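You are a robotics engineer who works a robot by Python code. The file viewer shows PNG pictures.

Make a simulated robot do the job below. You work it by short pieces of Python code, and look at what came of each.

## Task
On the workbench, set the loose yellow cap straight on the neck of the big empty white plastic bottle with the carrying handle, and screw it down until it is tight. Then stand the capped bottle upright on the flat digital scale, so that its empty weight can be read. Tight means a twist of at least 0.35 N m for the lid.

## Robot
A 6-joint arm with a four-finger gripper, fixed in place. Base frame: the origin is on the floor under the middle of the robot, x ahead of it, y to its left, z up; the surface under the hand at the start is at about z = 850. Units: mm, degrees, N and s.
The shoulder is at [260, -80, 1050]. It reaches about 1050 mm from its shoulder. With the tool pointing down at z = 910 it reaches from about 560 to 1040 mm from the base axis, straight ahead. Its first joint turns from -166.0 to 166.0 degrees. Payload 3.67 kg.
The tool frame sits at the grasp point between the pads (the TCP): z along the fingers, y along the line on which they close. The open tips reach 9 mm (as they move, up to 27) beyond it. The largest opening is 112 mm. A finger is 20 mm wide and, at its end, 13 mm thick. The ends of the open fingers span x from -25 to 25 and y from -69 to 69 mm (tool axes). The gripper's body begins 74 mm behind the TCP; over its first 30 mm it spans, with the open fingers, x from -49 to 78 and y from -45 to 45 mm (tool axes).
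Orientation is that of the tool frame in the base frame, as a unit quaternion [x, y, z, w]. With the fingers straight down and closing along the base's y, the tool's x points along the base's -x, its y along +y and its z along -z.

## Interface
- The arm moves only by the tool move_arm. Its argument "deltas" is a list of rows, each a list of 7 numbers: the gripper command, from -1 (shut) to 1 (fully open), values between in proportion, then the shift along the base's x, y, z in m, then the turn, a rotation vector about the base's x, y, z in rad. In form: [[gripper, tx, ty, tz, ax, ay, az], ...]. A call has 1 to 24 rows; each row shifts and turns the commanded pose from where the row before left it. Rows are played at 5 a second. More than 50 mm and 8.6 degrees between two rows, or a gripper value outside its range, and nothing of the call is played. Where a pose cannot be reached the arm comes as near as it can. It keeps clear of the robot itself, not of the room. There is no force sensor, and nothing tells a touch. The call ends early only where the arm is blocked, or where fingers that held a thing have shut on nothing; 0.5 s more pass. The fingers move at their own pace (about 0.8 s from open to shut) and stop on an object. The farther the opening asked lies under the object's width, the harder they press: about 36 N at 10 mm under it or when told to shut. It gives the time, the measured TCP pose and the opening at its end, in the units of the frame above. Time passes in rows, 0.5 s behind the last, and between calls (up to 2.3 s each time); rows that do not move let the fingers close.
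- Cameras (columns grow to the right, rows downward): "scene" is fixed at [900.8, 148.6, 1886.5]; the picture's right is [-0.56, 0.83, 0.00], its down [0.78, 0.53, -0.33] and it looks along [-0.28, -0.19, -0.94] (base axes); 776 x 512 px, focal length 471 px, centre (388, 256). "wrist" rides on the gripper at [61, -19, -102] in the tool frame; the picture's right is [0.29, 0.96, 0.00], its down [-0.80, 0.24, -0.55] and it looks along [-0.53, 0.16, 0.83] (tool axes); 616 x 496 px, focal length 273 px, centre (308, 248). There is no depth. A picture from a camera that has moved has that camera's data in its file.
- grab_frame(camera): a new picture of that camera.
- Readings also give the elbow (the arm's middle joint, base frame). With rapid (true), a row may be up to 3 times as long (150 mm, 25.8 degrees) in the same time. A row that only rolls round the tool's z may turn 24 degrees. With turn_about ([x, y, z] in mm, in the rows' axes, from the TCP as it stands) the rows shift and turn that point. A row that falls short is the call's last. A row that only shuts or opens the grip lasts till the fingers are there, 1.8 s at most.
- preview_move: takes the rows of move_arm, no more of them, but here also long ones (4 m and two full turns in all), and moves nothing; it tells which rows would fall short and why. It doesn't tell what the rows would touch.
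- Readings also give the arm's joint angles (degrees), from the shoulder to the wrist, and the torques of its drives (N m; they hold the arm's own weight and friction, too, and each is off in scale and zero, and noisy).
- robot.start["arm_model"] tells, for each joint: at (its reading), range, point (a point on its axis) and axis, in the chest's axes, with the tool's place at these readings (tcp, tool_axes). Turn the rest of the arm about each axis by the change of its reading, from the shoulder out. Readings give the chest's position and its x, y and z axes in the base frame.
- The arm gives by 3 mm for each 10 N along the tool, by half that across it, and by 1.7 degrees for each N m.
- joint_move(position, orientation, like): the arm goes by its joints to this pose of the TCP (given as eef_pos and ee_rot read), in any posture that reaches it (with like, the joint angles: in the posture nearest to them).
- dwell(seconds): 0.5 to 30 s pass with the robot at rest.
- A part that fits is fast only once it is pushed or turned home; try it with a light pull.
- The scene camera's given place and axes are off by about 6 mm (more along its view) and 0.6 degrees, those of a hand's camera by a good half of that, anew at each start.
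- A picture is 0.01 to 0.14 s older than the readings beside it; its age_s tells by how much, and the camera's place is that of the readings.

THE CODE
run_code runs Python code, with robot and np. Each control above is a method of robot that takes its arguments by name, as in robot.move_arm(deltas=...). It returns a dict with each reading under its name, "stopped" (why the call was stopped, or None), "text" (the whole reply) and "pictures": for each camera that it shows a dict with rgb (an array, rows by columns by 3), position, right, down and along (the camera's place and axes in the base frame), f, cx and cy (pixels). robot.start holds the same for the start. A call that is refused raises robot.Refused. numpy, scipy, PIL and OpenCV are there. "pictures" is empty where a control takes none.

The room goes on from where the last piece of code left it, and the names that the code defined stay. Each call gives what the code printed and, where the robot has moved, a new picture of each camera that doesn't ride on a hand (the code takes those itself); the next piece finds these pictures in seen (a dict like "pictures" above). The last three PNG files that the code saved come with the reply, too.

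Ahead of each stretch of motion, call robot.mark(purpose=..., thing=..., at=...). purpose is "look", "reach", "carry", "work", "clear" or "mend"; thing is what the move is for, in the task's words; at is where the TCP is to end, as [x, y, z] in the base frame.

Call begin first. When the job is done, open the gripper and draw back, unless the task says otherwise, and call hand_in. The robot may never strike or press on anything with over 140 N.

Request:
begin()

```text
The code runs in /workdir/runs/start0.
t: 0.0
eef_pos: [453.1, -171.2, 1298.6]
ee_rot: [0.0, 1.0, -0.001, -0.001]
opening: 112.0
joint angles: [6.4, -28.2, 0.0, 109.8, 0.0, 98.3, -6.4]
joint torques: [1.44, 0.6, 0.04, -13.8, -1.56, 0.07, -0.04]
elbow: [98.5, -62.5, 1442.0]
chest position: [260.8, -0.7, 1048.7]
chest axes: [[1.0, 0.0, -0.001], [0.0, 1.0, 0.0005], [0.001, -0.0005, 1.0]]
at 0 s; pictures: scene
```

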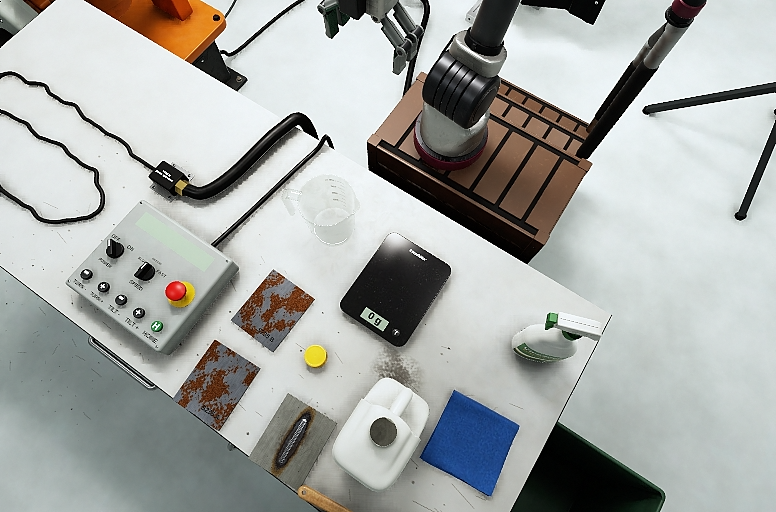

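```python
import numpy as np, cv2
from PIL import Image
s=robot.start
print({k:v for k,v in s.items() if k not in('pictures','text')})
for c,p in s['pictures'].items():
    print(c,{k:v for k,v in p.items() if k!='rgb'})
r=robot.grab_frame(camera='scene'); sc=r['pictures']['scene']
r=robot.grab_frame(camera='wrist'); w=r['pictures']['wrist']
print({k:v for k,v in w.items() if k!='rgb'})
Image.fromarray(w['rgb']).resize((1232,992),Image.LANCZOS).save('w0.png')
Image.fromarray(sc['rgb']).crop((270,320,490,512)).resize((1320,1152),Image.LANCZOS).save('s1.png')
Image.fromarray(sc['rgb']).resize((1552,1024),Image.LANCZOS).save('s0.png')
```

```text
{'stopped': None, 't': 0.0, 'eef_pos': [453.1, -171.2, 1298.6], 'ee_rot': [0.0, 1.0, -0.001, -0.001], 'opening': 112.0, 'joint angles': [6.4, -28.2, 0.0, 109.8, 0.0, 98.3, -6.4], 'joint torques': [1.44, 0.6, 0.04, -13.8, -1.56, 0.07, -0.04], 'elbow': [98.5, -62.5, 1442.0], 'chest position': [260.8, -0.7, 1048.7], 'chest axes': [[1.0, 0.0, -0.001], [0.0, 1.0, 0.0005], [0.001, -0.0005, 1.0]], 'arm_model': {'at': [6.4, -28.18, 0.0, 109.83, 0.01, 98.33, -6.39], 'range': [[-164.0, 164.0], [-84.0, 118.0], [0.0, 0.0], [2.0, 147.0], [-164.0, 164.0], [-115.0, 115.0], [-172.0, 172.0]], 'point': [[-0.9, -79.6, -148.9], [-1.1, -79.5, 1.1], [-60.9, -72.8, 113.1], [-165.4, -61.0, 393.5], [-53.0, -73.5, 450.8], [190.7, -170.3, 488.2], [190.8, -170.3, 418.2]], 'axis': [[0.001, -0.0005, -1.0], [0.1114, 0.9938, -0.0003], [0.0, 0.0, 0.0], [0.1114, 0.9938, -0.0003], [0.9831, -0.1101, 0.1463], [0.1114, 0.9938, -0.0002], [0.0014, -0.0004, -1.0]], 'slides': [False, False, False, False, False, False, False], 'tcp': [191.1, -170.3, 251.7], 'tool_axes': [[-1.0, 0.0, -0.0014], [0.0, 1.0, -0.0004], [0.0014, -0.0004, -1.0]]}}
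scene {'position': array([ 900.8,  148.6, 1886.5]), 'right': array([-0.5574,  0.8303,  0.    ]), 'down': array([ 0.7829,  0.5256, -0.333 ]), 'along': array([-0.2765, -0.1856, -0.9429]), 'f': 471.0, 'cx': 388.0, 'cy': 256.0, 'age_s': 0.09}
wrist {'position': array([ 393.5, -189.4, 1401.9]), 'right': array([-2.888e-01,  9.574e-01,  3.000e-04]), 'down': array([0.7979, 0.2404, 0.5528]), 'along': array([ 0.5293,  0.16  , -0.8333]), 'f': 273.1, 'cx': 308.0, 'cy': 248.0, 'age_s': 0.086}
{'position': array([ 393.5, -189.4, 1401.9]), 'right': array([-2.888e-01,  9.574e-01,  3.000e-04]), 'down': array([0.7979, 0.2404, 0.5528]), 'along': array([ 0.5293,  0.16  , -0.8333]), 'f': 273.1, 'cx': 308.0, 'cy': 248.0, 'age_s': 0.086}
at 0 s; pictures: w0.png, s1.png, s0.png
```

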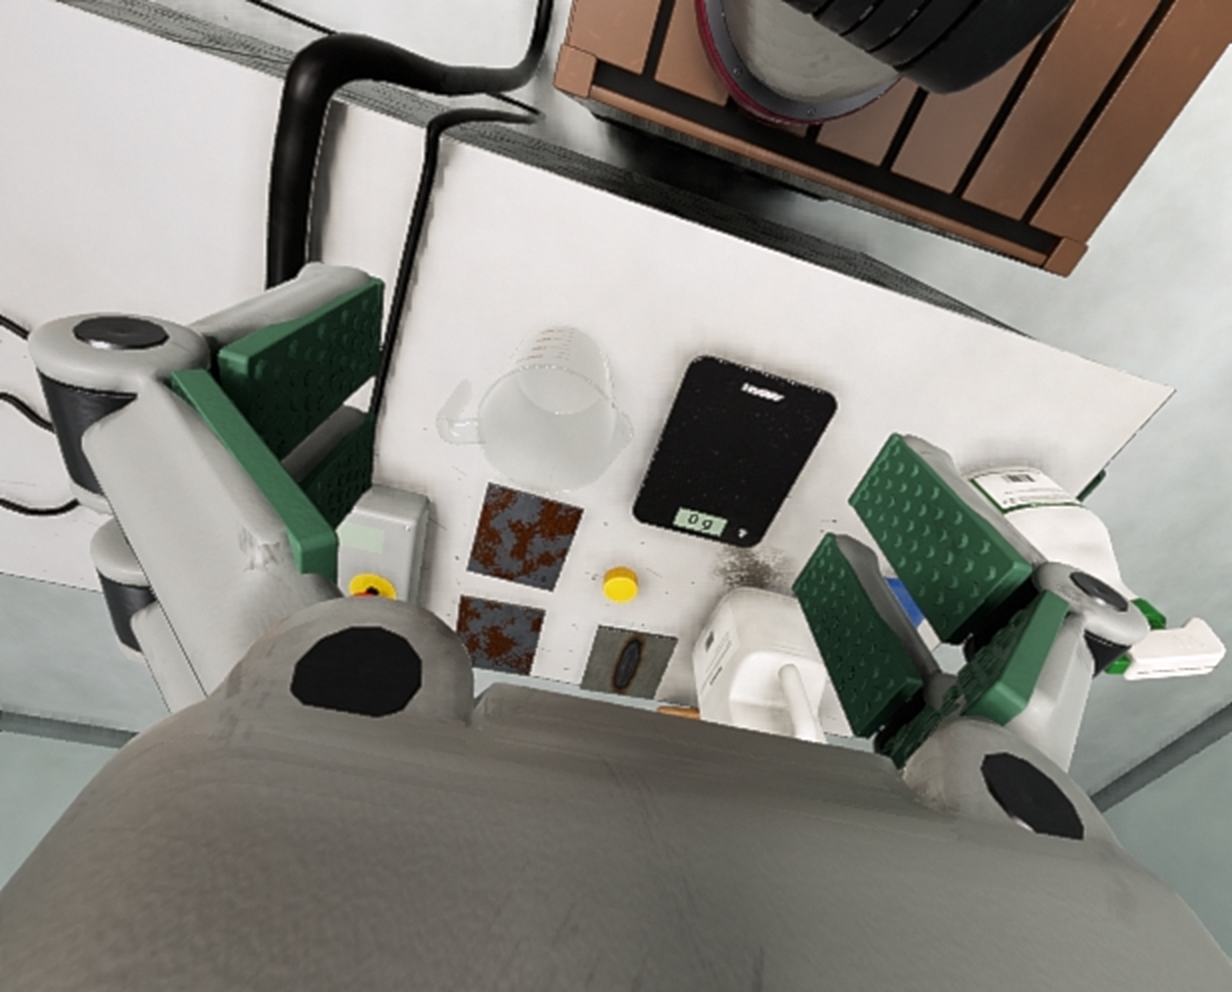

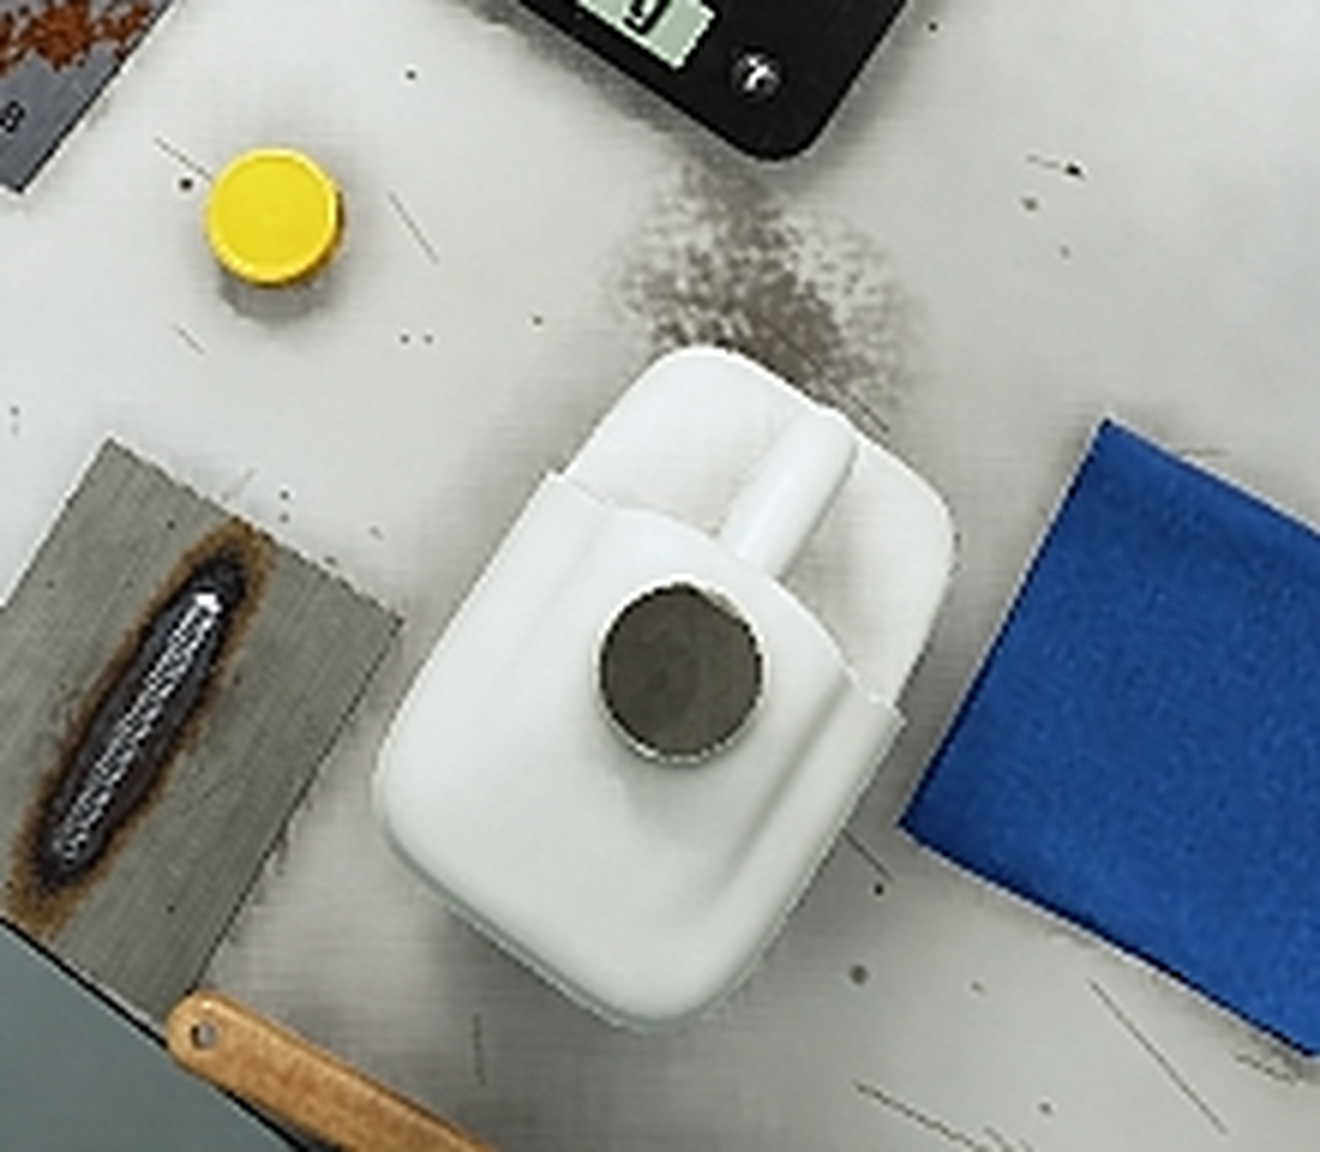

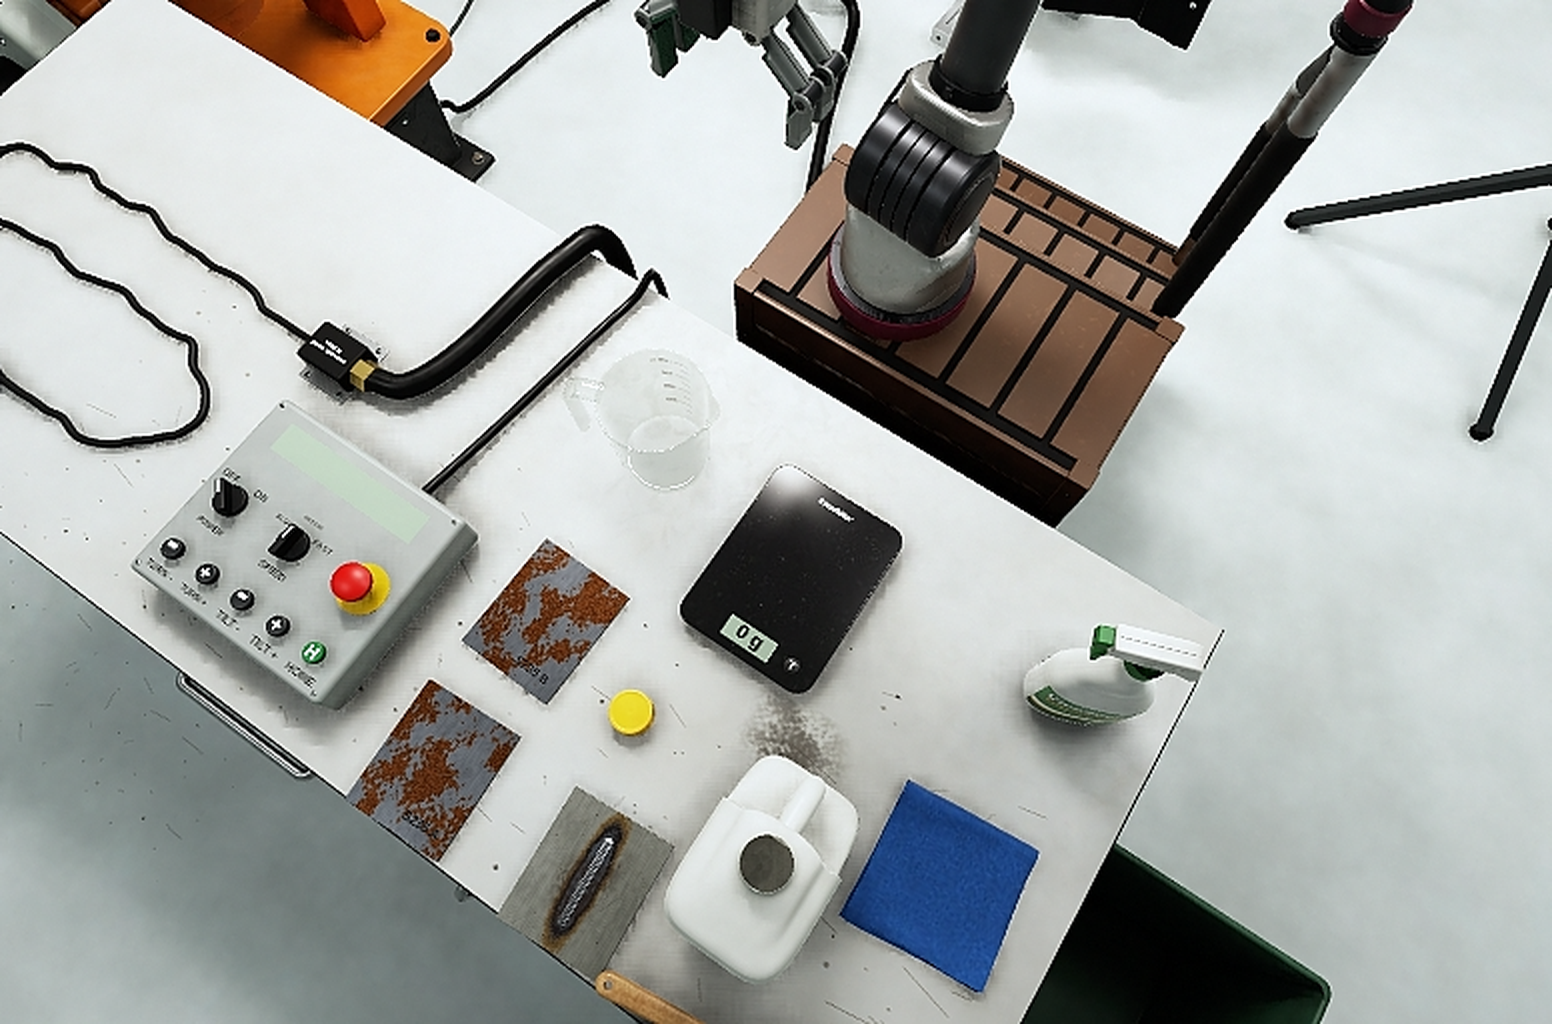

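```python
def ray(p,u,v):
    d=p['along']+p['right']*(u-p['cx'])/p['f']+p['down']*(v-p['cy'])/p['f']
    return np.array(p['position'],float), d/np.linalg.norm(d)
def onz(p,u,v,z):
    o,d=ray(p,u,v); return o+d*(z-o[2])/d[2]
def proj(p,X):
    d=np.asarray(X,float)-p['position']; z=d@p['along']
    return np.stack([p['cx']+p['f']*(d@p['right'])/z, p['cy']+p['f']*(d@p['down'])/z],-1)
def tri(obs):
    A=np.zeros((3,3));b=np.zeros(3);R=[]
    for p,u,v in obs:
        o,d=ray(p,u,v);M=np.eye(3)-np.outer(d,d);A+=M;b+=M@o;R.append((o,M))
    X=np.linalg.solve(A,b)
    return X.round(1),[round(float(np.linalg.norm(M@(X-o))),1) for o,M in R]
def crop(p,box,s,name):
    im=Image.fromarray(p['rgb']).crop(box); im.resize((im.width*s,im.height*s),Image.BICUBIC).save(name)
sc0=sc;w0=w
print('cap top',tri([(sc,315.4,355.7),(w,310,293.5)]))
print('display',tri([(sc,374.7,319),(w,350,261.5)]))
print('tare',tri([(sc,396,332.3),(w,371.3,266.5)]))
print('logo',tri([(sc,418,255),(w,381.5,196)]))
print('table corner',tri([(sc,612,315.5),(w,588,194)]))
print('plate corner',tri([(sc,314.7,298.8),(w,291.5,254.5)]))
print('plate corner',tri([(sc,274,270),(w,243.7,241.5)]))
print('plate corner',tri([(sc,273.3,352),(w,277,295.5)]))
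print('plate3 corner',tri([(sc,288.3,393),(w,299,312.7)]))
print('plate3 corner',tri([(sc,337,423.6),(w,339,319)]))
for z in (850,1000,1050,1100,1150):
    print(z,onz(sc,383.6,432,z), np.linalg.norm(onz(sc,370,432,z)-onz(sc,397.4,432,z)))
crop(w,(280,240,460,390),7,'w1.png')
crop(sc,(320,220,470,360),8,'s1.png')
```

```text
cap top (array([872.3, -47.3, 869.7]), [7.9, 7.9])
display (array([737.9,  12.5, 878.4]), [6.6, 6.6])
tare (array([736.2,  66.6, 879.5]), [6.5, 6.5])
logo (array([562.7,  10.9, 883.7]), [6.3, 6.3])
table corner (array([438.1, 436.7, 861.1]), [1.9, 1.9])
plate corner (array([ 772.2, -125.3,  859.9]), [8.4, 8.4])
plate corner (array([ 770.4, -243.2,  857.3]), [8.8, 8.8])
plate corner (array([ 916.4, -128.4,  857.8]), [9.0, 9.0])
plate3 corner (array([966.1, -51.2, 854.1]), [7.8, 7.8])
plate3 corner (array([958. ,  68.5, 853.1]), [7.0, 7.0])
850 [921.44171747 151.55803601 850.        ] 56.496186884903686
1000 [ 918.45449352  151.12995555 1000.        ] 48.32018299417964
1050 [ 917.4587522   150.98726206 1050.        ] 45.59484836393824
1100 [ 916.46301089  150.84456857 1100.        ] 42.86951373369685
1150 [ 915.46726957  150.70187508 1150.        ] 40.14417910345542
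at 0 s; pictures: w1.png, s1.png
```

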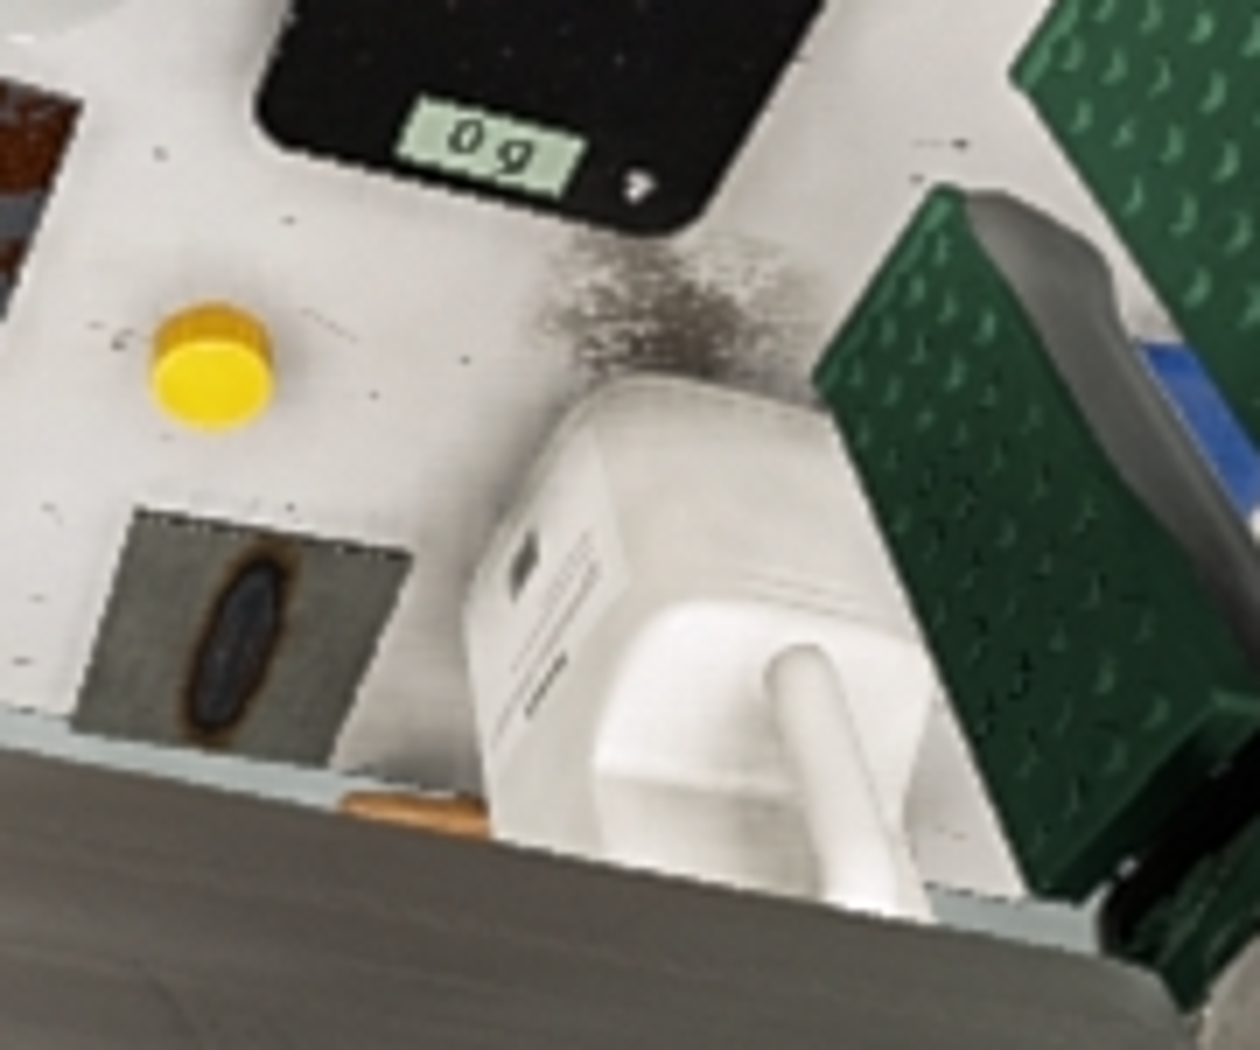

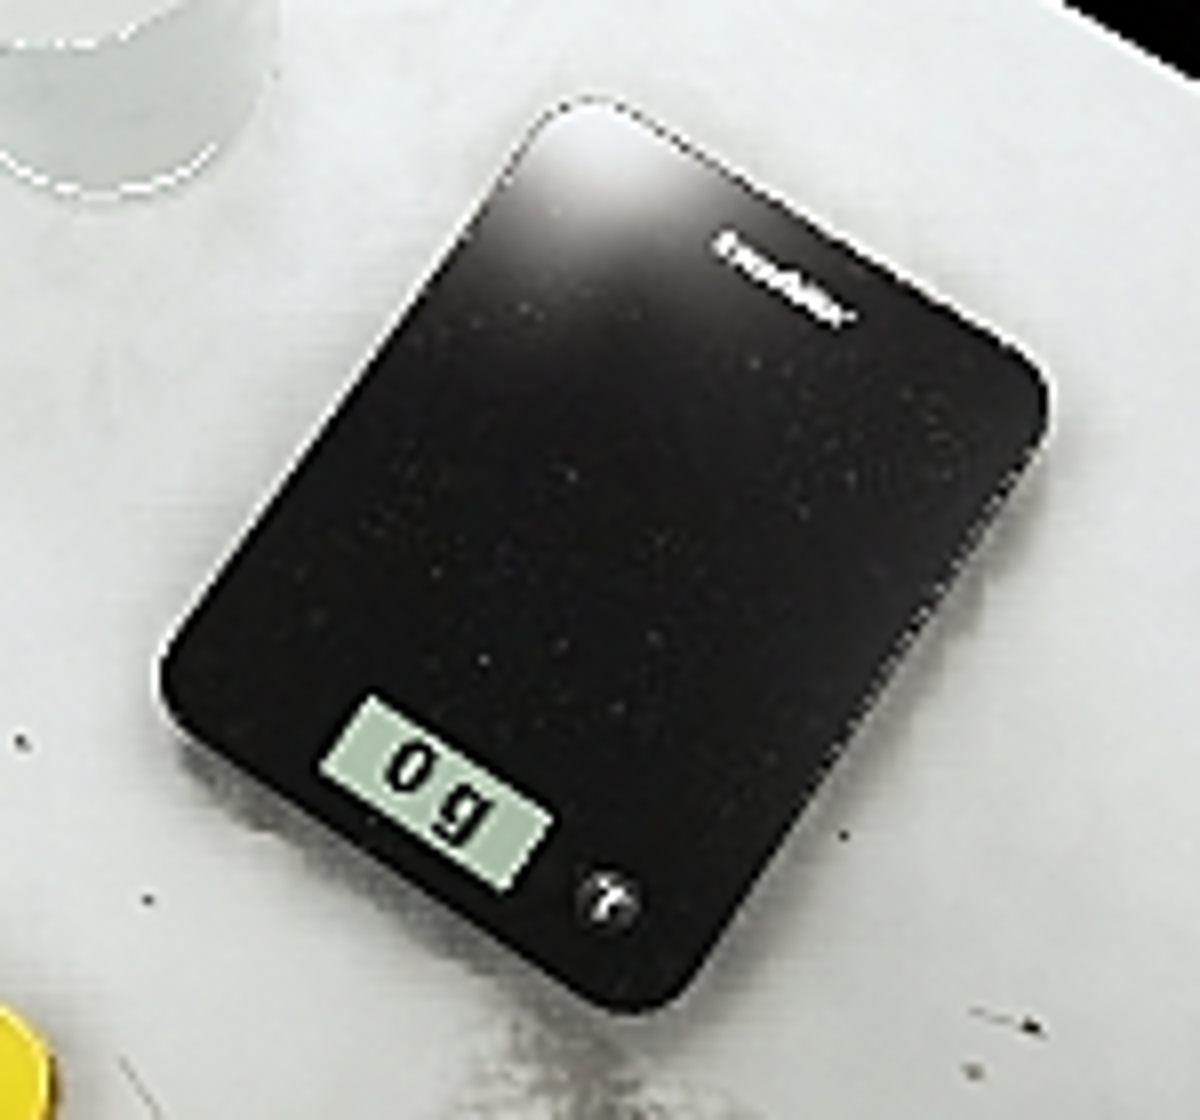

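```python
from scipy.spatial.transform import Rotation as Rot
from scipy.interpolate import CubicSpline
R0=np.diag([-1.,1,-1])
def Ryaw(y): return Rot.from_euler('z',y,degrees=True).as_matrix()@R0
Rt0=Rot.from_quat(s['ee_rot']).as_matrix()
CT=dict(position=np.array([61,-19,-102.]),right=Rt0.T@w0['right'],down=Rt0.T@w0['down'],along=Rt0.T@w0['along'])
print(CT, Rt0.T@(w0['position']-s['eef_pos']))
def wcam(pos,yaw):
    R=Ryaw(yaw);return dict(position=np.array(pos)+R@CT['position'],right=R@CT['right'],down=R@CT['down'],along=R@CT['along'],f=273.1,cx=308,cy=248)
def g_of(mm): return float(np.clip(mm/56-1,-1,1))
for pos,yaw in [((740,-80,1270),40),((760,-75,1260),45),((780,-70,1250),50),((800,-65,1240),55),((780,-70,1280),45)]:
    c=wcam(pos,yaw);print(pos,yaw,proj(c,[[916,151,1130],[916,151,1090],[872,-47,870],[650,12,875]]).round().tolist())
print(robot.preview_move(deltas=[[1,.327,.101,-.03,0,0,np.radians(45)],[1,.092,.023,-.39,0,0,np.radians(45)],[1,0,0,.3,0,0,np.radians(60)],[1,.044,.198,0,0,0,np.radians(40)],[1,0,0,-.04,0,0,0],[1,0,0,0,0,0,-np.radians(165)],[1,0,0,0,0,0,-np.radians(165)]])['text'])
```

```text
{'position': array([  61.,  -19., -102.]), 'right': array([ 0.28880194,  0.95739806, -0.0016372 ]), 'down': array([-0.79679233,  0.23929233, -0.55487438]), 'along': array([-0.53096522,  0.16166522,  0.83191807])} [  59.80644399  -18.40644399 -103.14398711]
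(740, -80, 1270) 40 [[294.0, 358.0], [295.0, 335.0], [258.0, 172.0], [382.0, 131.0]]
(760, -75, 1260) 45 [[286.0, 357.0], [288.0, 333.0], [260.0, 161.0], [391.0, 130.0]]
(780, -70, 1250) 50 [[280.0, 356.0], [282.0, 332.0], [264.0, 151.0], [401.0, 131.0]]
(800, -65, 1240) 55 [[274.0, 356.0], [277.0, 330.0], [270.0, 141.0], [412.0, 133.0]]
(780, -70, 1280) 45 [[297.0, 338.0], [298.0, 317.0], [269.0, 150.0], [398.0, 119.0]]
every row is in reach
at 0 s; pictures: scene
```

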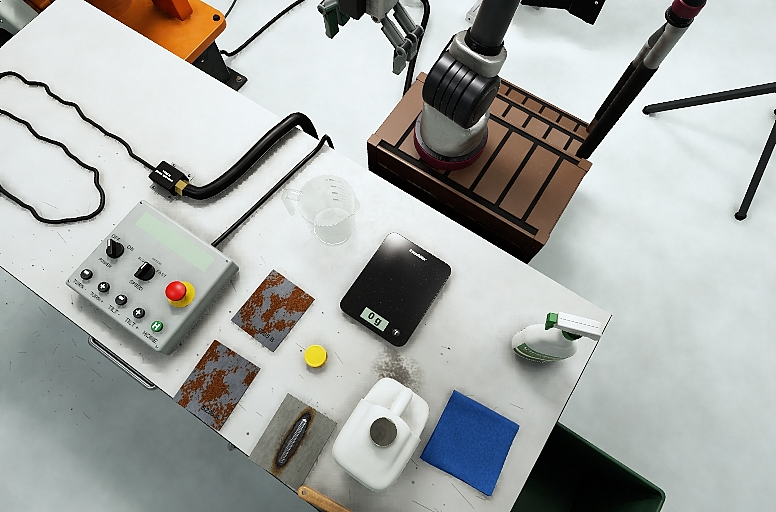

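```python
cmd=np.array([453.1,-171.2,1299.3,0.,112.])  # x,y,z,yaw,opening
log=[]
def rows_for(wps,n,ease=True):
    P=np.vstack([cmd]+[np.array(q,float) for q in wps])
    d=np.sqrt((np.diff(P[:,:3],axis=0)**2).sum(1)+(np.diff(P[:,3])*1.0)**2)+1e-6
    t=np.r_[0,np.cumsum(d)]/d.sum()
    from scipy.interpolate import PchipInterpolator
    f=PchipInterpolator(t,P)
    u=np.linspace(0,1,n+1)
    if ease: u=0.25*u+0.75*(3*u**2-2*u**3)
    Q=f(u);D=np.diff(Q,axis=0)
    rows=[[g_of(Q[i+1,4]),*(D[i,:3]/1000),0,0,np.radians(D[i,3])] for i in range(n)]
    return [[float(a) for a in r] for r in rows],Q
def show(r):
    print({k:r.get(k) for k in('stopped','t','eef_pos','ee_rot','opening','joint angles','joint torques')})
    R=Rot.from_quat(r['ee_rot']).as_matrix()@R0.T
    print('  yaw/pitch/roll',Rot.from_matrix(R).as_euler('zyx',degrees=True).round(2),'cmd',cmd.round(1))
def go(wps,n,ease=True):
    global cmd
    rows,Q=rows_for(wps,n,ease)
    r=robot.move_arm(deltas=rows); cmd=Q[-1].copy(); log.append((cmd.copy(),r)); show(r)
    if r['stopped']: print(r['text'])
    return r
def pics():
    a=robot.grab_frame(camera='wrist');b=robot.grab_frame(camera='scene')
    return a['pictures']['wrist'],b['pictures']['scene']
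def big(p,name,s=2): crop(p,(0,0,p['rgb'].shape[1],p['rgb'].shape[0]),s,name)
robot.mark(purpose='reach',thing='yellow cap',at=[870,-47,882])
r=go([(780,-70,1110,70,92),(868,-47,975,90,84)],18)
w1,sc1=pics();big(w1,'w.png');print({k:v for k,v in w1.items() if k!='rgb'})
```

```text
{'stopped': None, 't': 5.0, 'eef_pos': [866.5, -46.7, 977.1], 'ee_rot': [0.707, -0.707, 0.001, 0.0], 'opening': 84.1, 'joint angles': [-9.6, 32.8, 0.0, 89.8, -0.2, 57.2, -80.2], 'joint torques': [1.5, -29.87, -0.1, -13.06, -1.31, 0.08, -0.07]}
  yaw/pitch/roll [ 9.e+01 -8.e-02 -8.e-02] cmd [868. -47. 975.  90.  84.]
{'position': array([ 884.7, -109.6, 1079.6]), 'right': array([-0.958 , -0.2868, -0.0018]), 'down': array([-0.2402,  0.7988,  0.5515]), 'along': array([-0.1567,  0.5287, -0.8342]), 'f': 273.1, 'cx': 308.0, 'cy': 248.0, 'age_s': 0.078}
at 5 s; pictures: scene, w.png
```

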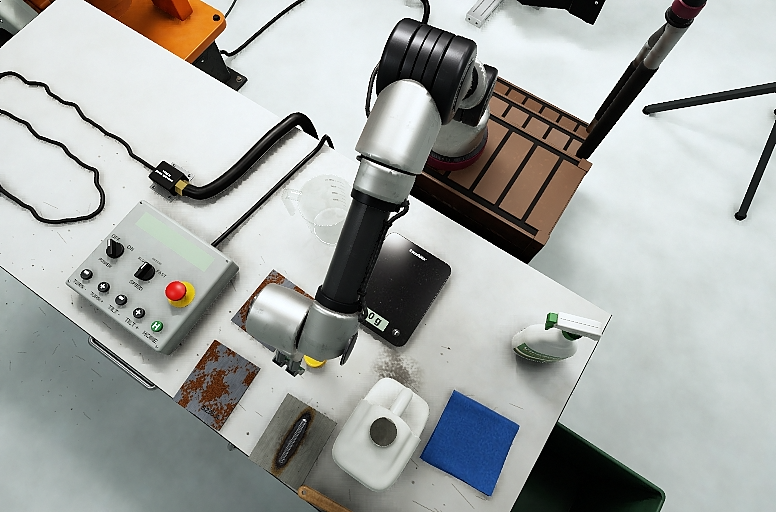

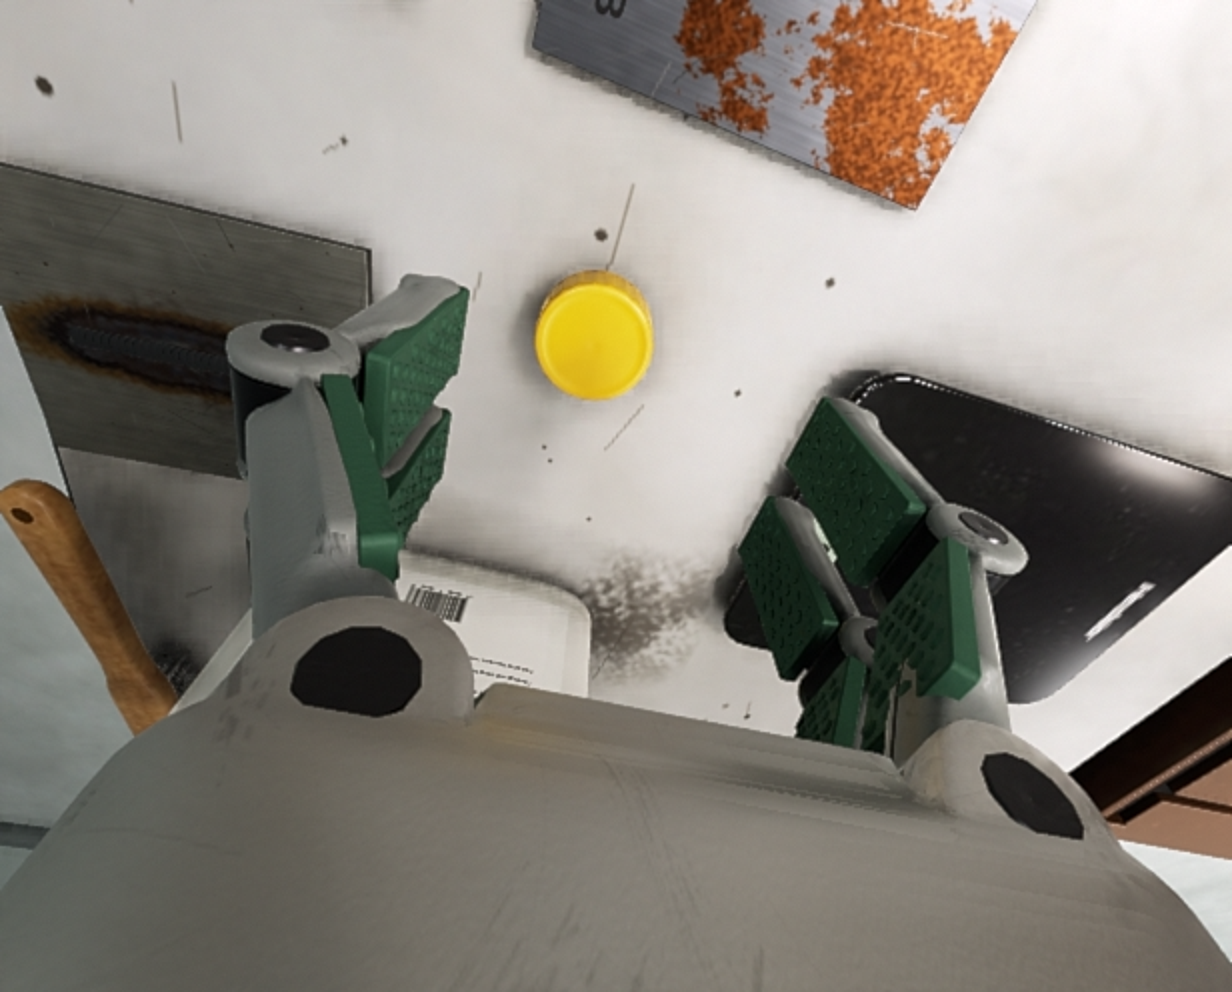

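```python
crop(sc0,(230,260,470,460),6,'a.png')
crop(w0,(200,160,440,360),6,'b.png')
crop(w1,(160,90,480,340),5,'c.png')
```

```text
at 5 s; pictures: a.png, b.png, c.png
```

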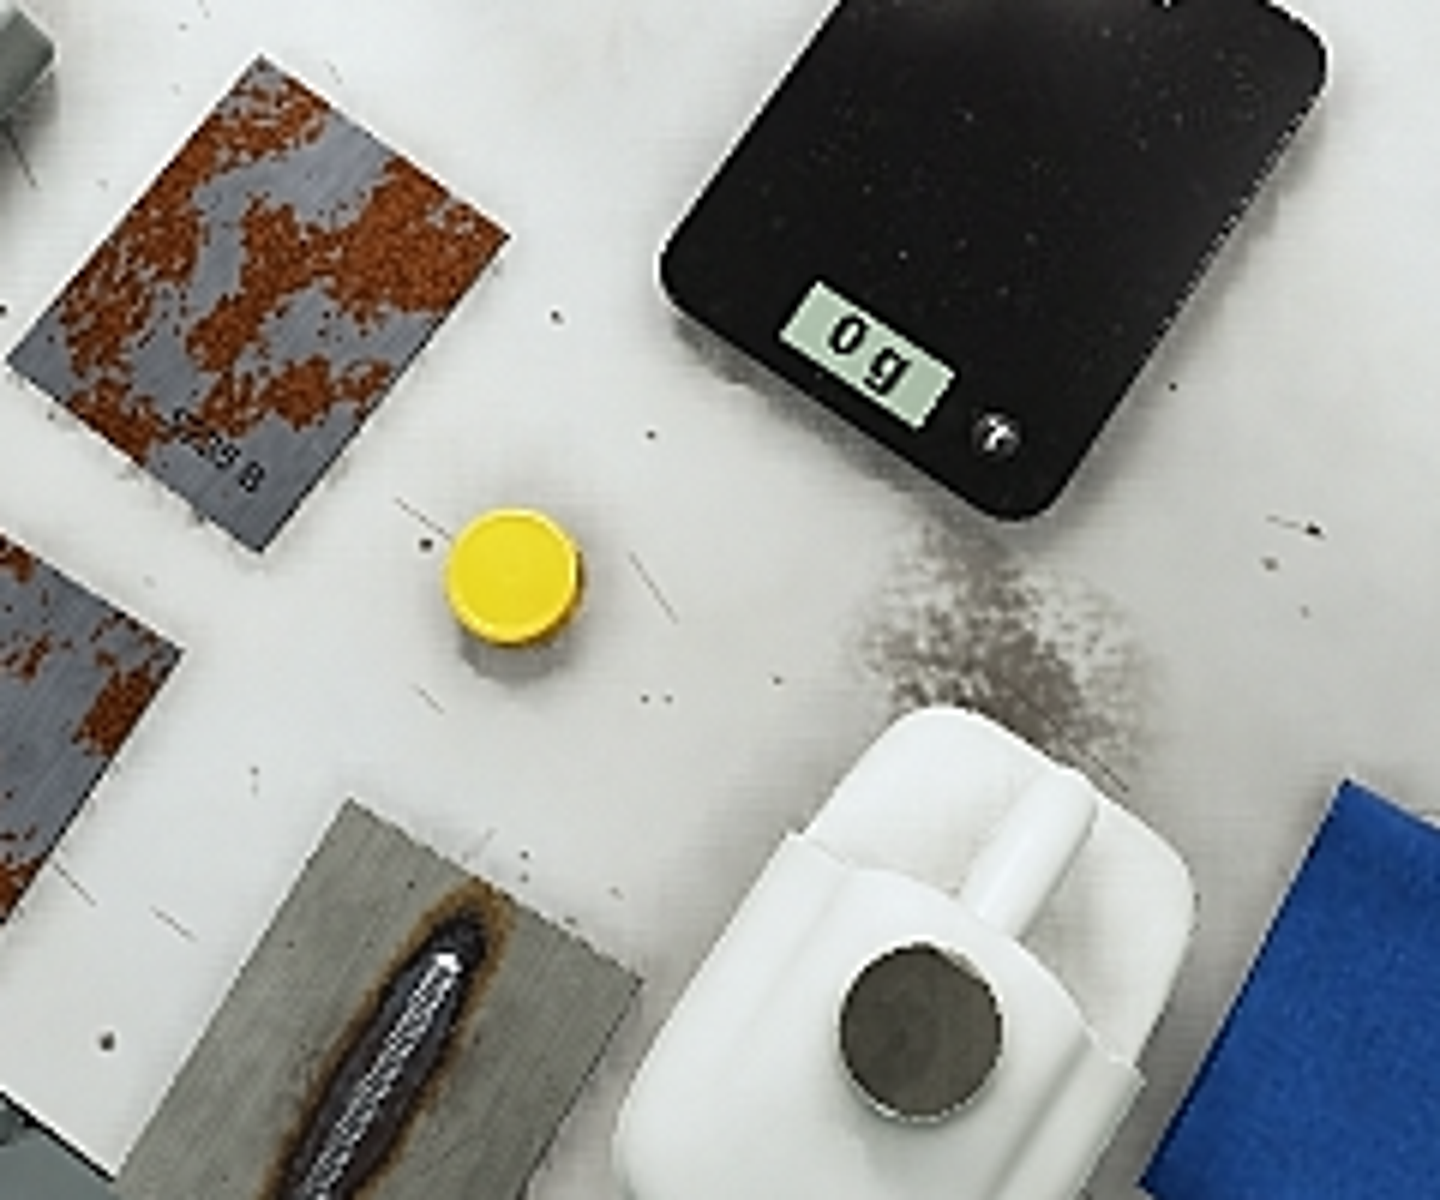

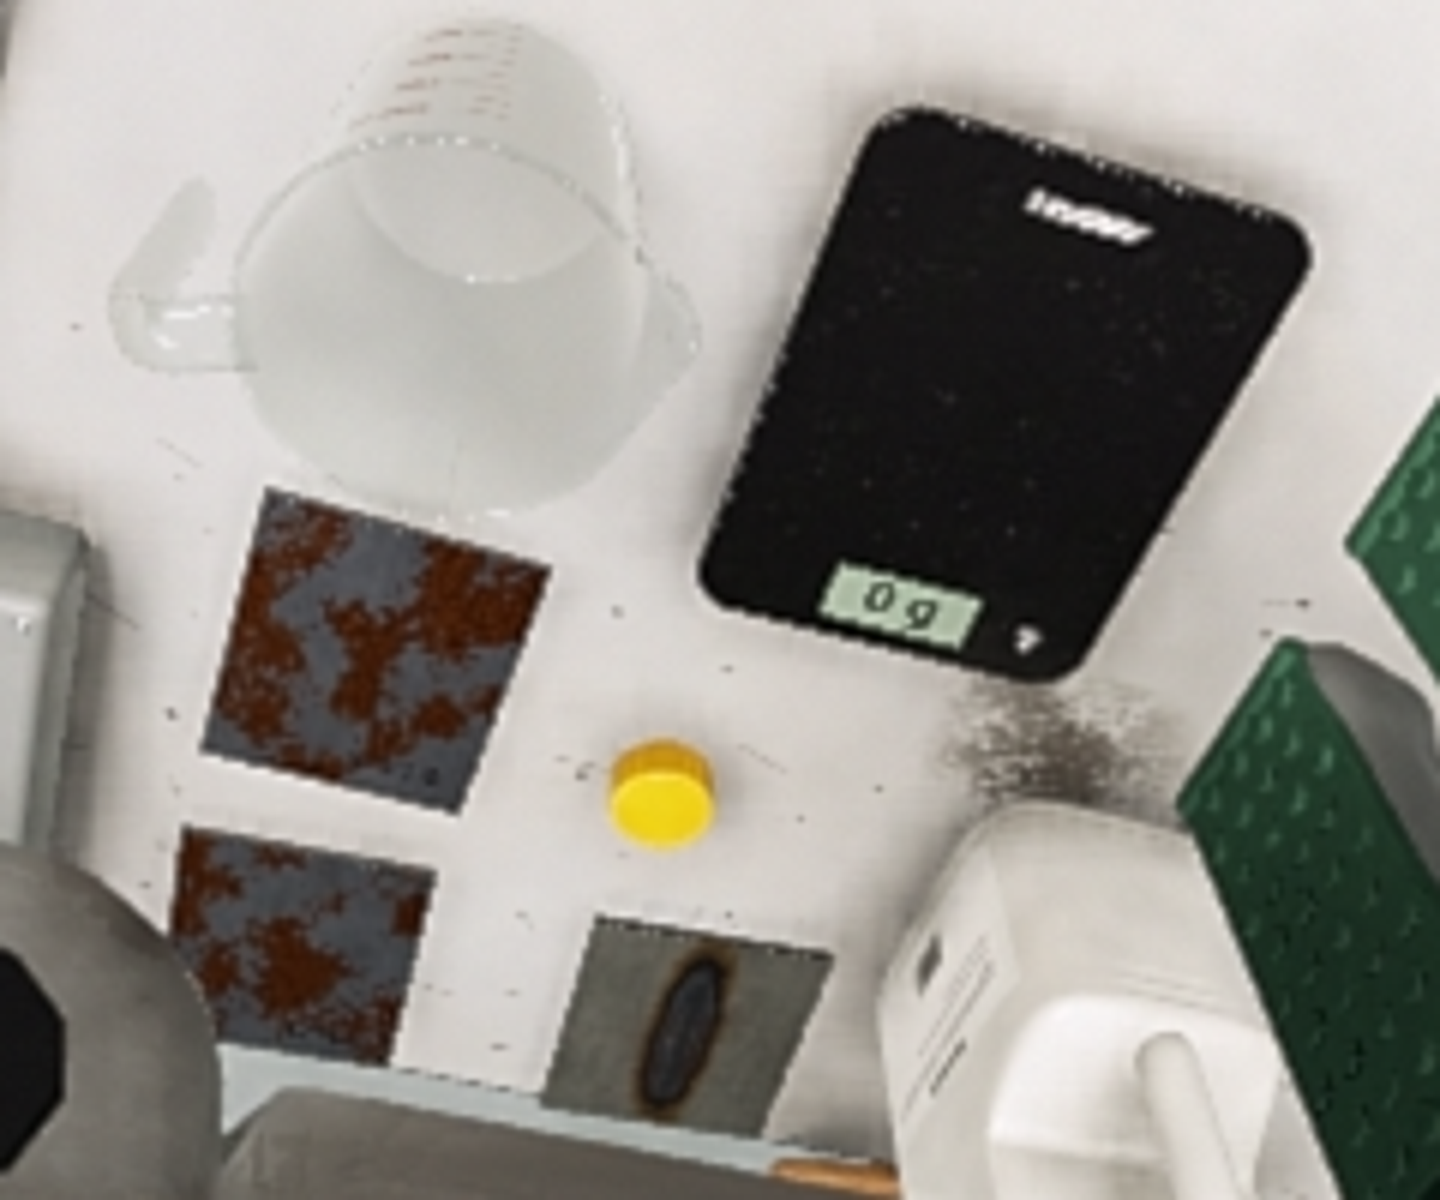

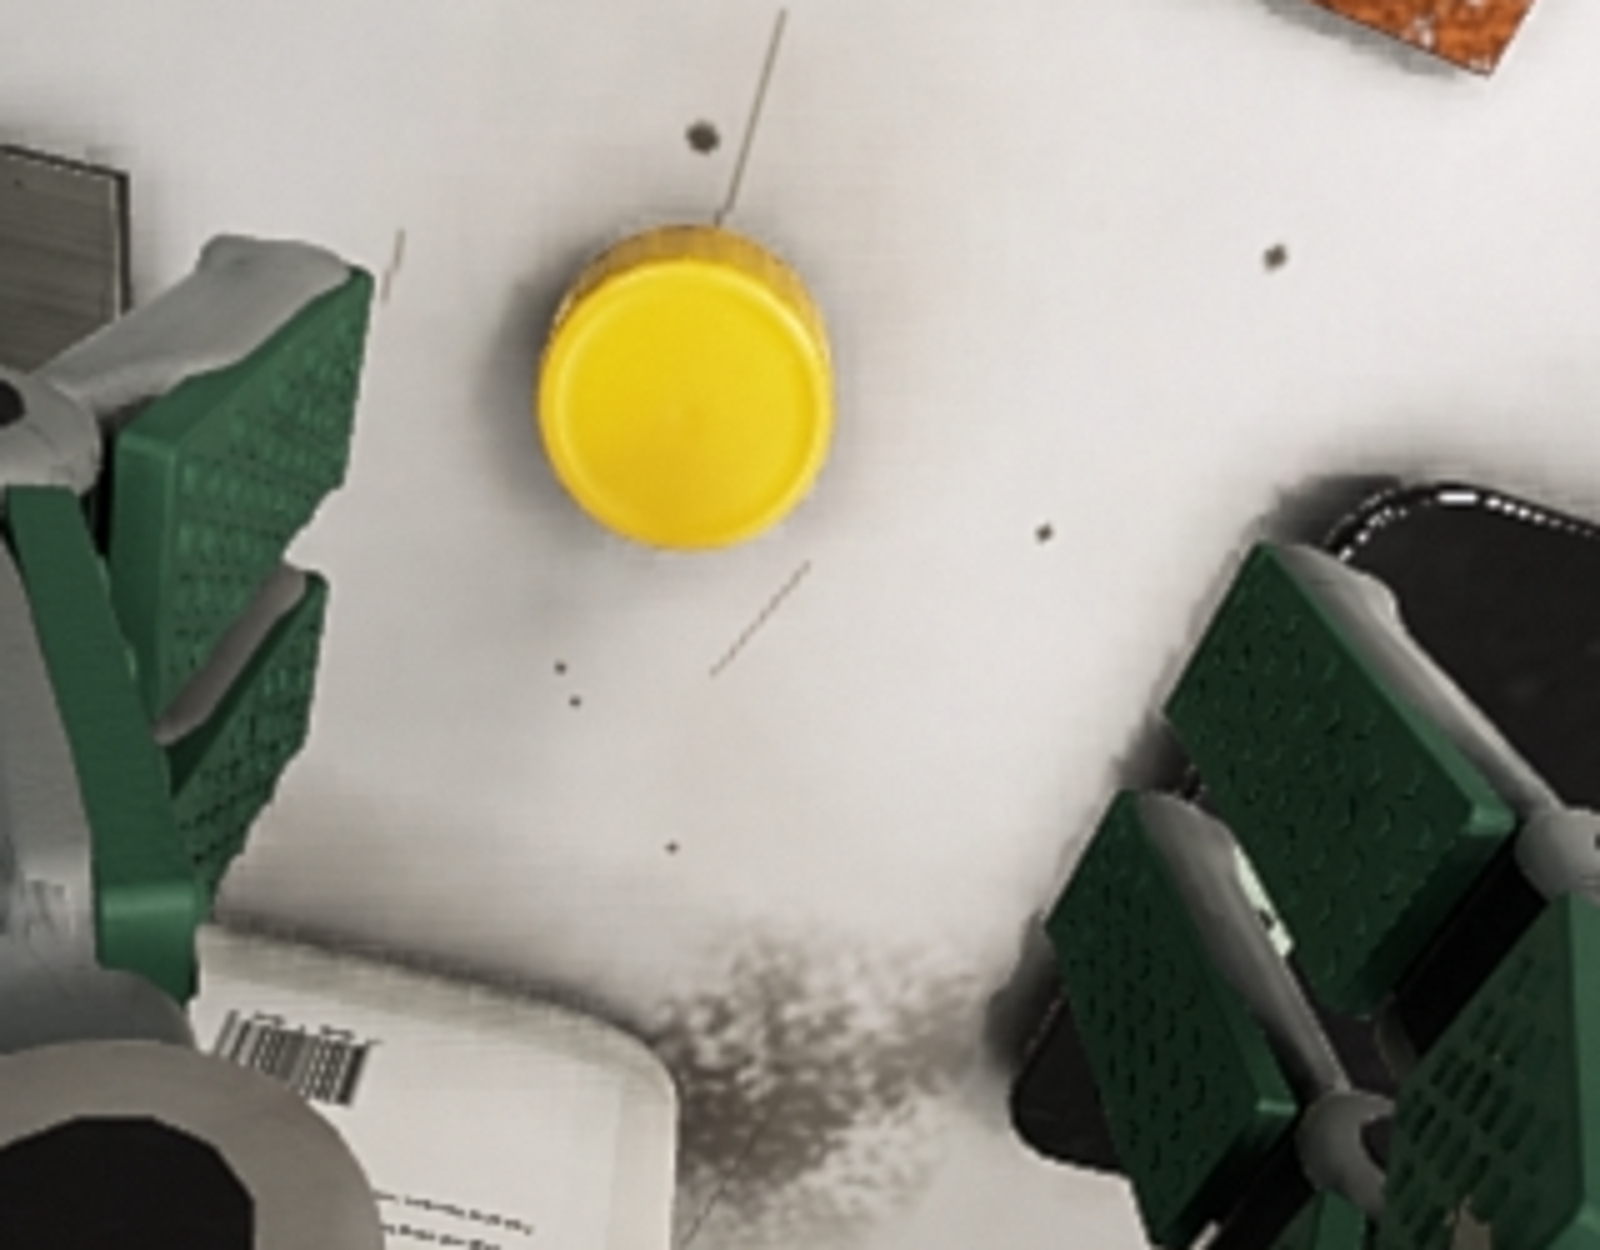

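```python
from scipy.optimize import least_squares
A=lambda x,y:(230+x/6,260+y/6);B=lambda x,y:(200+x/6,160+y/6);C=lambda x,y:(160+x/5,90+y/5);H=lambda x,y:(x/2,y/2)
views={'s':sc0,'w0':w0,'w1':w1}
obs={
'T_a':{'s':A(426,544),'w0':B(582,775),'w1':C(702,137)},
'T_b':{'s':A(556,317),'w0':B(617,611),'w1':C(1275,257)},
'T_c':{'s':A(651,435),'w0':B(727,668),'w1':C(1045,532)},
'T_d':{'s':A(777,680),'w0':B(879,789),'w1':C(672,847)},
'T_e':{'s':A(668,699),'w0':B(801,819),'w1':C(575,702)},
'T_f':{'s':A(107,1042),'w0':B(499,1046),'w1':H(44,85.5)},
'T_g':{'s':A(1314,529),'w0':B(1303,603),'w1':H(747,716)},
'T_h':{'s':A(1270,564),'w0':B(1266,633),'w1':H(725,706)},
'T_corner':{'s':(612,315.5),'w0':(588,194)},
'p1':{'s':A(512,234),'w0':B(552,567),'w1':C(1490,75)},
'p2':{'s':A(260,553),'w0':B(459,815),'w1':H(532,47)},
'p3':{'s':A(261,55),'w0':B(266,487)},
'p4':{'s':A(5,360),'w0':B(199,750)},
'p5':{'s':A(348,797),'w0':B(596,918),'w1':C(122,179)},
'p6':{'s':A(643,981),'w0':B(834,958)},
'cap':{'s':A(512,575),'w0':B(662,808),'w1':C(686,411)},
'logo':{'s':(418,255),'w0':B(1087,218),'w1':H(1120,612)},
'hole':{'s':(270+203/6,320+1034/6),'w1':H(22,515)},
'tare':{'s':A(995,433),'w0':B(1027,638)},
}
def cammat(p): return np.stack([p['right'],p['down'],p['along']],1)
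def orth(M):
    u,_,v=np.linalg.svd(M);return u@v
Mct=orth(cammat(CT))
def corr(p,dp,dr):
    M=orth(cammat(p));M2=M@Rot.from_rotvec(np.radians(dr)).as_matrix()
    q=dict(p);q['position']=p['position']+M@dp;q['right'],q['down'],q['along']=M2.T;return q
# finger pad tip corners in tool frame: (x,y,zkey,pixel)
fing=[(24.5,42,'84',C(1256,543)),(5.5,42,'84',C(1163,712)),(-5.5,42,'84',C(1122,790)),(-24.5,42,'84',C(1044,928)),
      (24.5,-42,'84',C(374,270)),(5.5,-42,'84',C(343,485)),(-5.5,-42,'84',C(328,578)),(-24.5,-42,'84',C(305,745)),
      (5.5,56,'112',B(1344,545)),(-5.5,56,'112',B(1285,637)),(-24.5,56,'112',B(1175,803)),(24.5,56,'112',H(893,433)),(24.5,-56,'112',H(384,280))]
def BA(usef=True,verbose=True):
    global cal
    names=list(obs);wv=[v for v in views if v!='s'];zk=sorted({f[2] for f in fing})
    X0=[tri([(views[v],*uv) for v,uv in obs[n].items()])[0] for n in names]
    x0=np.r_[np.zeros(12),850,np.zeros(6*len(wv)),np.full(len(zk),15.),0,np.ravel(X0)]
    def un(x):
        cams={'s':corr(views['s'],x[0:3],x[3:6])}
        for i,v in enumerate(wv):
            e=x[13+6*i:19+6*i];cams[v]=corr(views[v],x[6:9]+e[:3],x[9:12]+e[3:])
        k=13+6*len(wv);return cams,dict(zip(zk,x[k:k+len(zk)])),x[k+len(zk)],x[k+len(zk)+1:].reshape(-1,3)
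    def res(x):
        cams,zt,dy,X=un(x);r=[x[0:3]/[5,5,9],x[3:6]/.5,x[6:9]/[3,3,4],x[9:12]/.35,[(x[12]-850)/5],[dy/1]]
        for i in range(len(wv)): r.append(x[13+6*i:19+6*i]/[.5,.5,.5,.08,.08,.08])
        for n,P in zip(names,X):
            for v,uv in obs[n].items(): r.append((proj(cams[v],P)-uv)/(.3 if n[0]=='T' else .6))
            if n[0]=='T': r.append([(P[2]-x[12])/.3])
        ct=corr({**CT,'f':273.1,'cx':308,'cy':248},x[6:9],x[9:12])
        for fx,fy,k,uv in fing: r.append((proj(ct,[fx,fy+np.sign(fy)*dy,zt[k]])-uv)/(1.5 if usef else 100))
        return np.concatenate(r)
    o=least_squares(res,x0,loss='soft_l1',f_scale=2);x=o.x;cams,zt,dy,X=un(x);cal=x[:13].copy()
    sd=np.sqrt(np.diag(np.linalg.inv(o.jac.T@o.jac)))
    print('cost',round(o.cost,1),'scene',x[:6].round(2),'wrist',x[6:12].round(2),'table',x[12].round(1),'sd',sd[6:13].round(2),zt,dy)
    if verbose:
        for n,P in zip(names,X): print(n,P.round(1),{v:(proj(cams[v],P)-uv).round(1).tolist() for v,uv in obs[n].items()})
        ct=corr({**CT,'f':273.1,'cx':308,'cy':248},x[6:9],x[9:12])
        print([(proj(ct,[fx,fy+np.sign(fy)*dy,zt[k]])-uv).round(1).tolist() for fx,fy,k,uv in fing])
    return cams,dict(zip(names,X))
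cams,PT=BA(False,False);print(PT['cap'])
cams,PT=BA(True)
```

```text
cost 9.9 scene [ 0.27  2.95  7.99 -0.42  0.61  0.22] wrist [-2.57  0.38 -1.64 -0.17 -0.01 -0.01] table 850.4 sd [1.88 2.03 2.7  0.11 0.18 0.23 2.99] {'112': np.float64(7.3644044169248), '84': np.float64(17.80704086580673)} 0.0010501376742467294
[875.96483412 -40.32874692 869.42002435]
cost 12.6 scene [ 1.3   2.64 10.47 -0.41  0.57  0.17] wrist [-1.35  0.89 -1.03 -0.14 -0.03 -0.1 ] table 850.8 sd [0.36 1.65 2.41 0.1  0.11 0.15 2.96] {'112': np.float64(6.37964730904187), '84': np.float64(16.991061697057397)} -0.24416112912400428
T_a [882.8 -75.6 850.8] {'s': [0.0, 0.1], 'w0': [-0.2, -0.1], 'w1': [-0.0, 0.0]}
T_b [790.  -85.4 850.9] {'s': [0.2, -0.0], 'w0': [0.1, -0.1], 'w1': [-0.0, -0.1]}
T_c [806.1 -31.3 850.8] {'s': [0.1, -0.1], 'w0': [0.2, 0.1], 'w1': [-0.0, -0.1]}
T_d [852.   55.9 850.8] {'s': [0.1, -0.2], 'w0': [-0.0, -0.1], 'w1': [-0.1, 0.0]}
T_e [879.1  27.8 850.8] {'s': [-0.0, 0.1], 'w0': [-0.1, -0.3], 'w1': [-0.0, 0.1]}
T_f [1075.9  -65.4  850.7] {'s': [-0.1, -0.1], 'w0': [0.1, 0.3], 'w1': [0.0, 0.0]}
T_g [702.8 187.  850.8] {'s': [-0.1, 0.4], 'w0': [-0.1, -0.2], 'w1': [0.1, 0.2]}
T_h [721.9 180.5 850.8] {'s': [0.0, 0.3], 'w0': [0.0, 0.0], 'w1': [0.2, -0.1]}
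T_corner [440.  450.5 850.7] {'s': [-0.0, -0.3], 'w0': [0.1, 0.3]}
p1 [ 773.9 -117.8  854.5] {'s': [-0.2, -0.4], 'w0': [0.0, 0.0], 'w1': [-0.1, 0.0]}
p2 [ 919.  -122.8  855. ] {'s': [-0.5, 0.2], 'w0': [0.1, 0.0], 'w1': [0.1, 0.1]}
p3 [ 770.7 -236.9  853. ] {'s': [0.2, 0.1], 'w0': [-0.3, 0.1]}
p4 [ 914.4 -242.1  854.9] {'s': [0.1, 0.0], 'w0': [-0.1, 0.0]}
p5 [966.8 -44.7 854.1] {'s': [0.3, -0.0], 'w0': [0.0, 0.1], 'w1': [-0.0, -0.1]}
p6 [960.   74.7 853.3] {'s': [-0.1, -0.0], 'w0': [0.2, -0.0]}
cap [874.8 -40.  869.8] {'s': [0.1, -0.1], 'w0': [-0.0, 0.0], 'w1': [-0.0, -0.0]}
logo [565.7  18.8 870.6] {'s': [-0.3, -0.2], 'w0': [-0.2, -0.3], 'w1': [-0.2, 0.3]}
hole [1091.8   96.4  890.7] {'s': [-0.1, 0.0], 'w1': [0.0, 0.0]}
tare [739.9  74.  872.2] {'s': [0.1, -0.0], 'w0': [-0.1, 0.0]}
[[0.2, -0.4], [0.5, -0.9], [-0.8, 0.6], [0.2, -0.5], [-0.1, 1.0], [0.0, -0.9], [-0.1, 1.4], [-0.2, -0.0], [0.8, -1.1], [-0.5, 0.7], [0.5, -0.5], [0.3, -0.3], [-0.1, 0.7]]
at 5 s; pictures: none, as the robot has not moved
```

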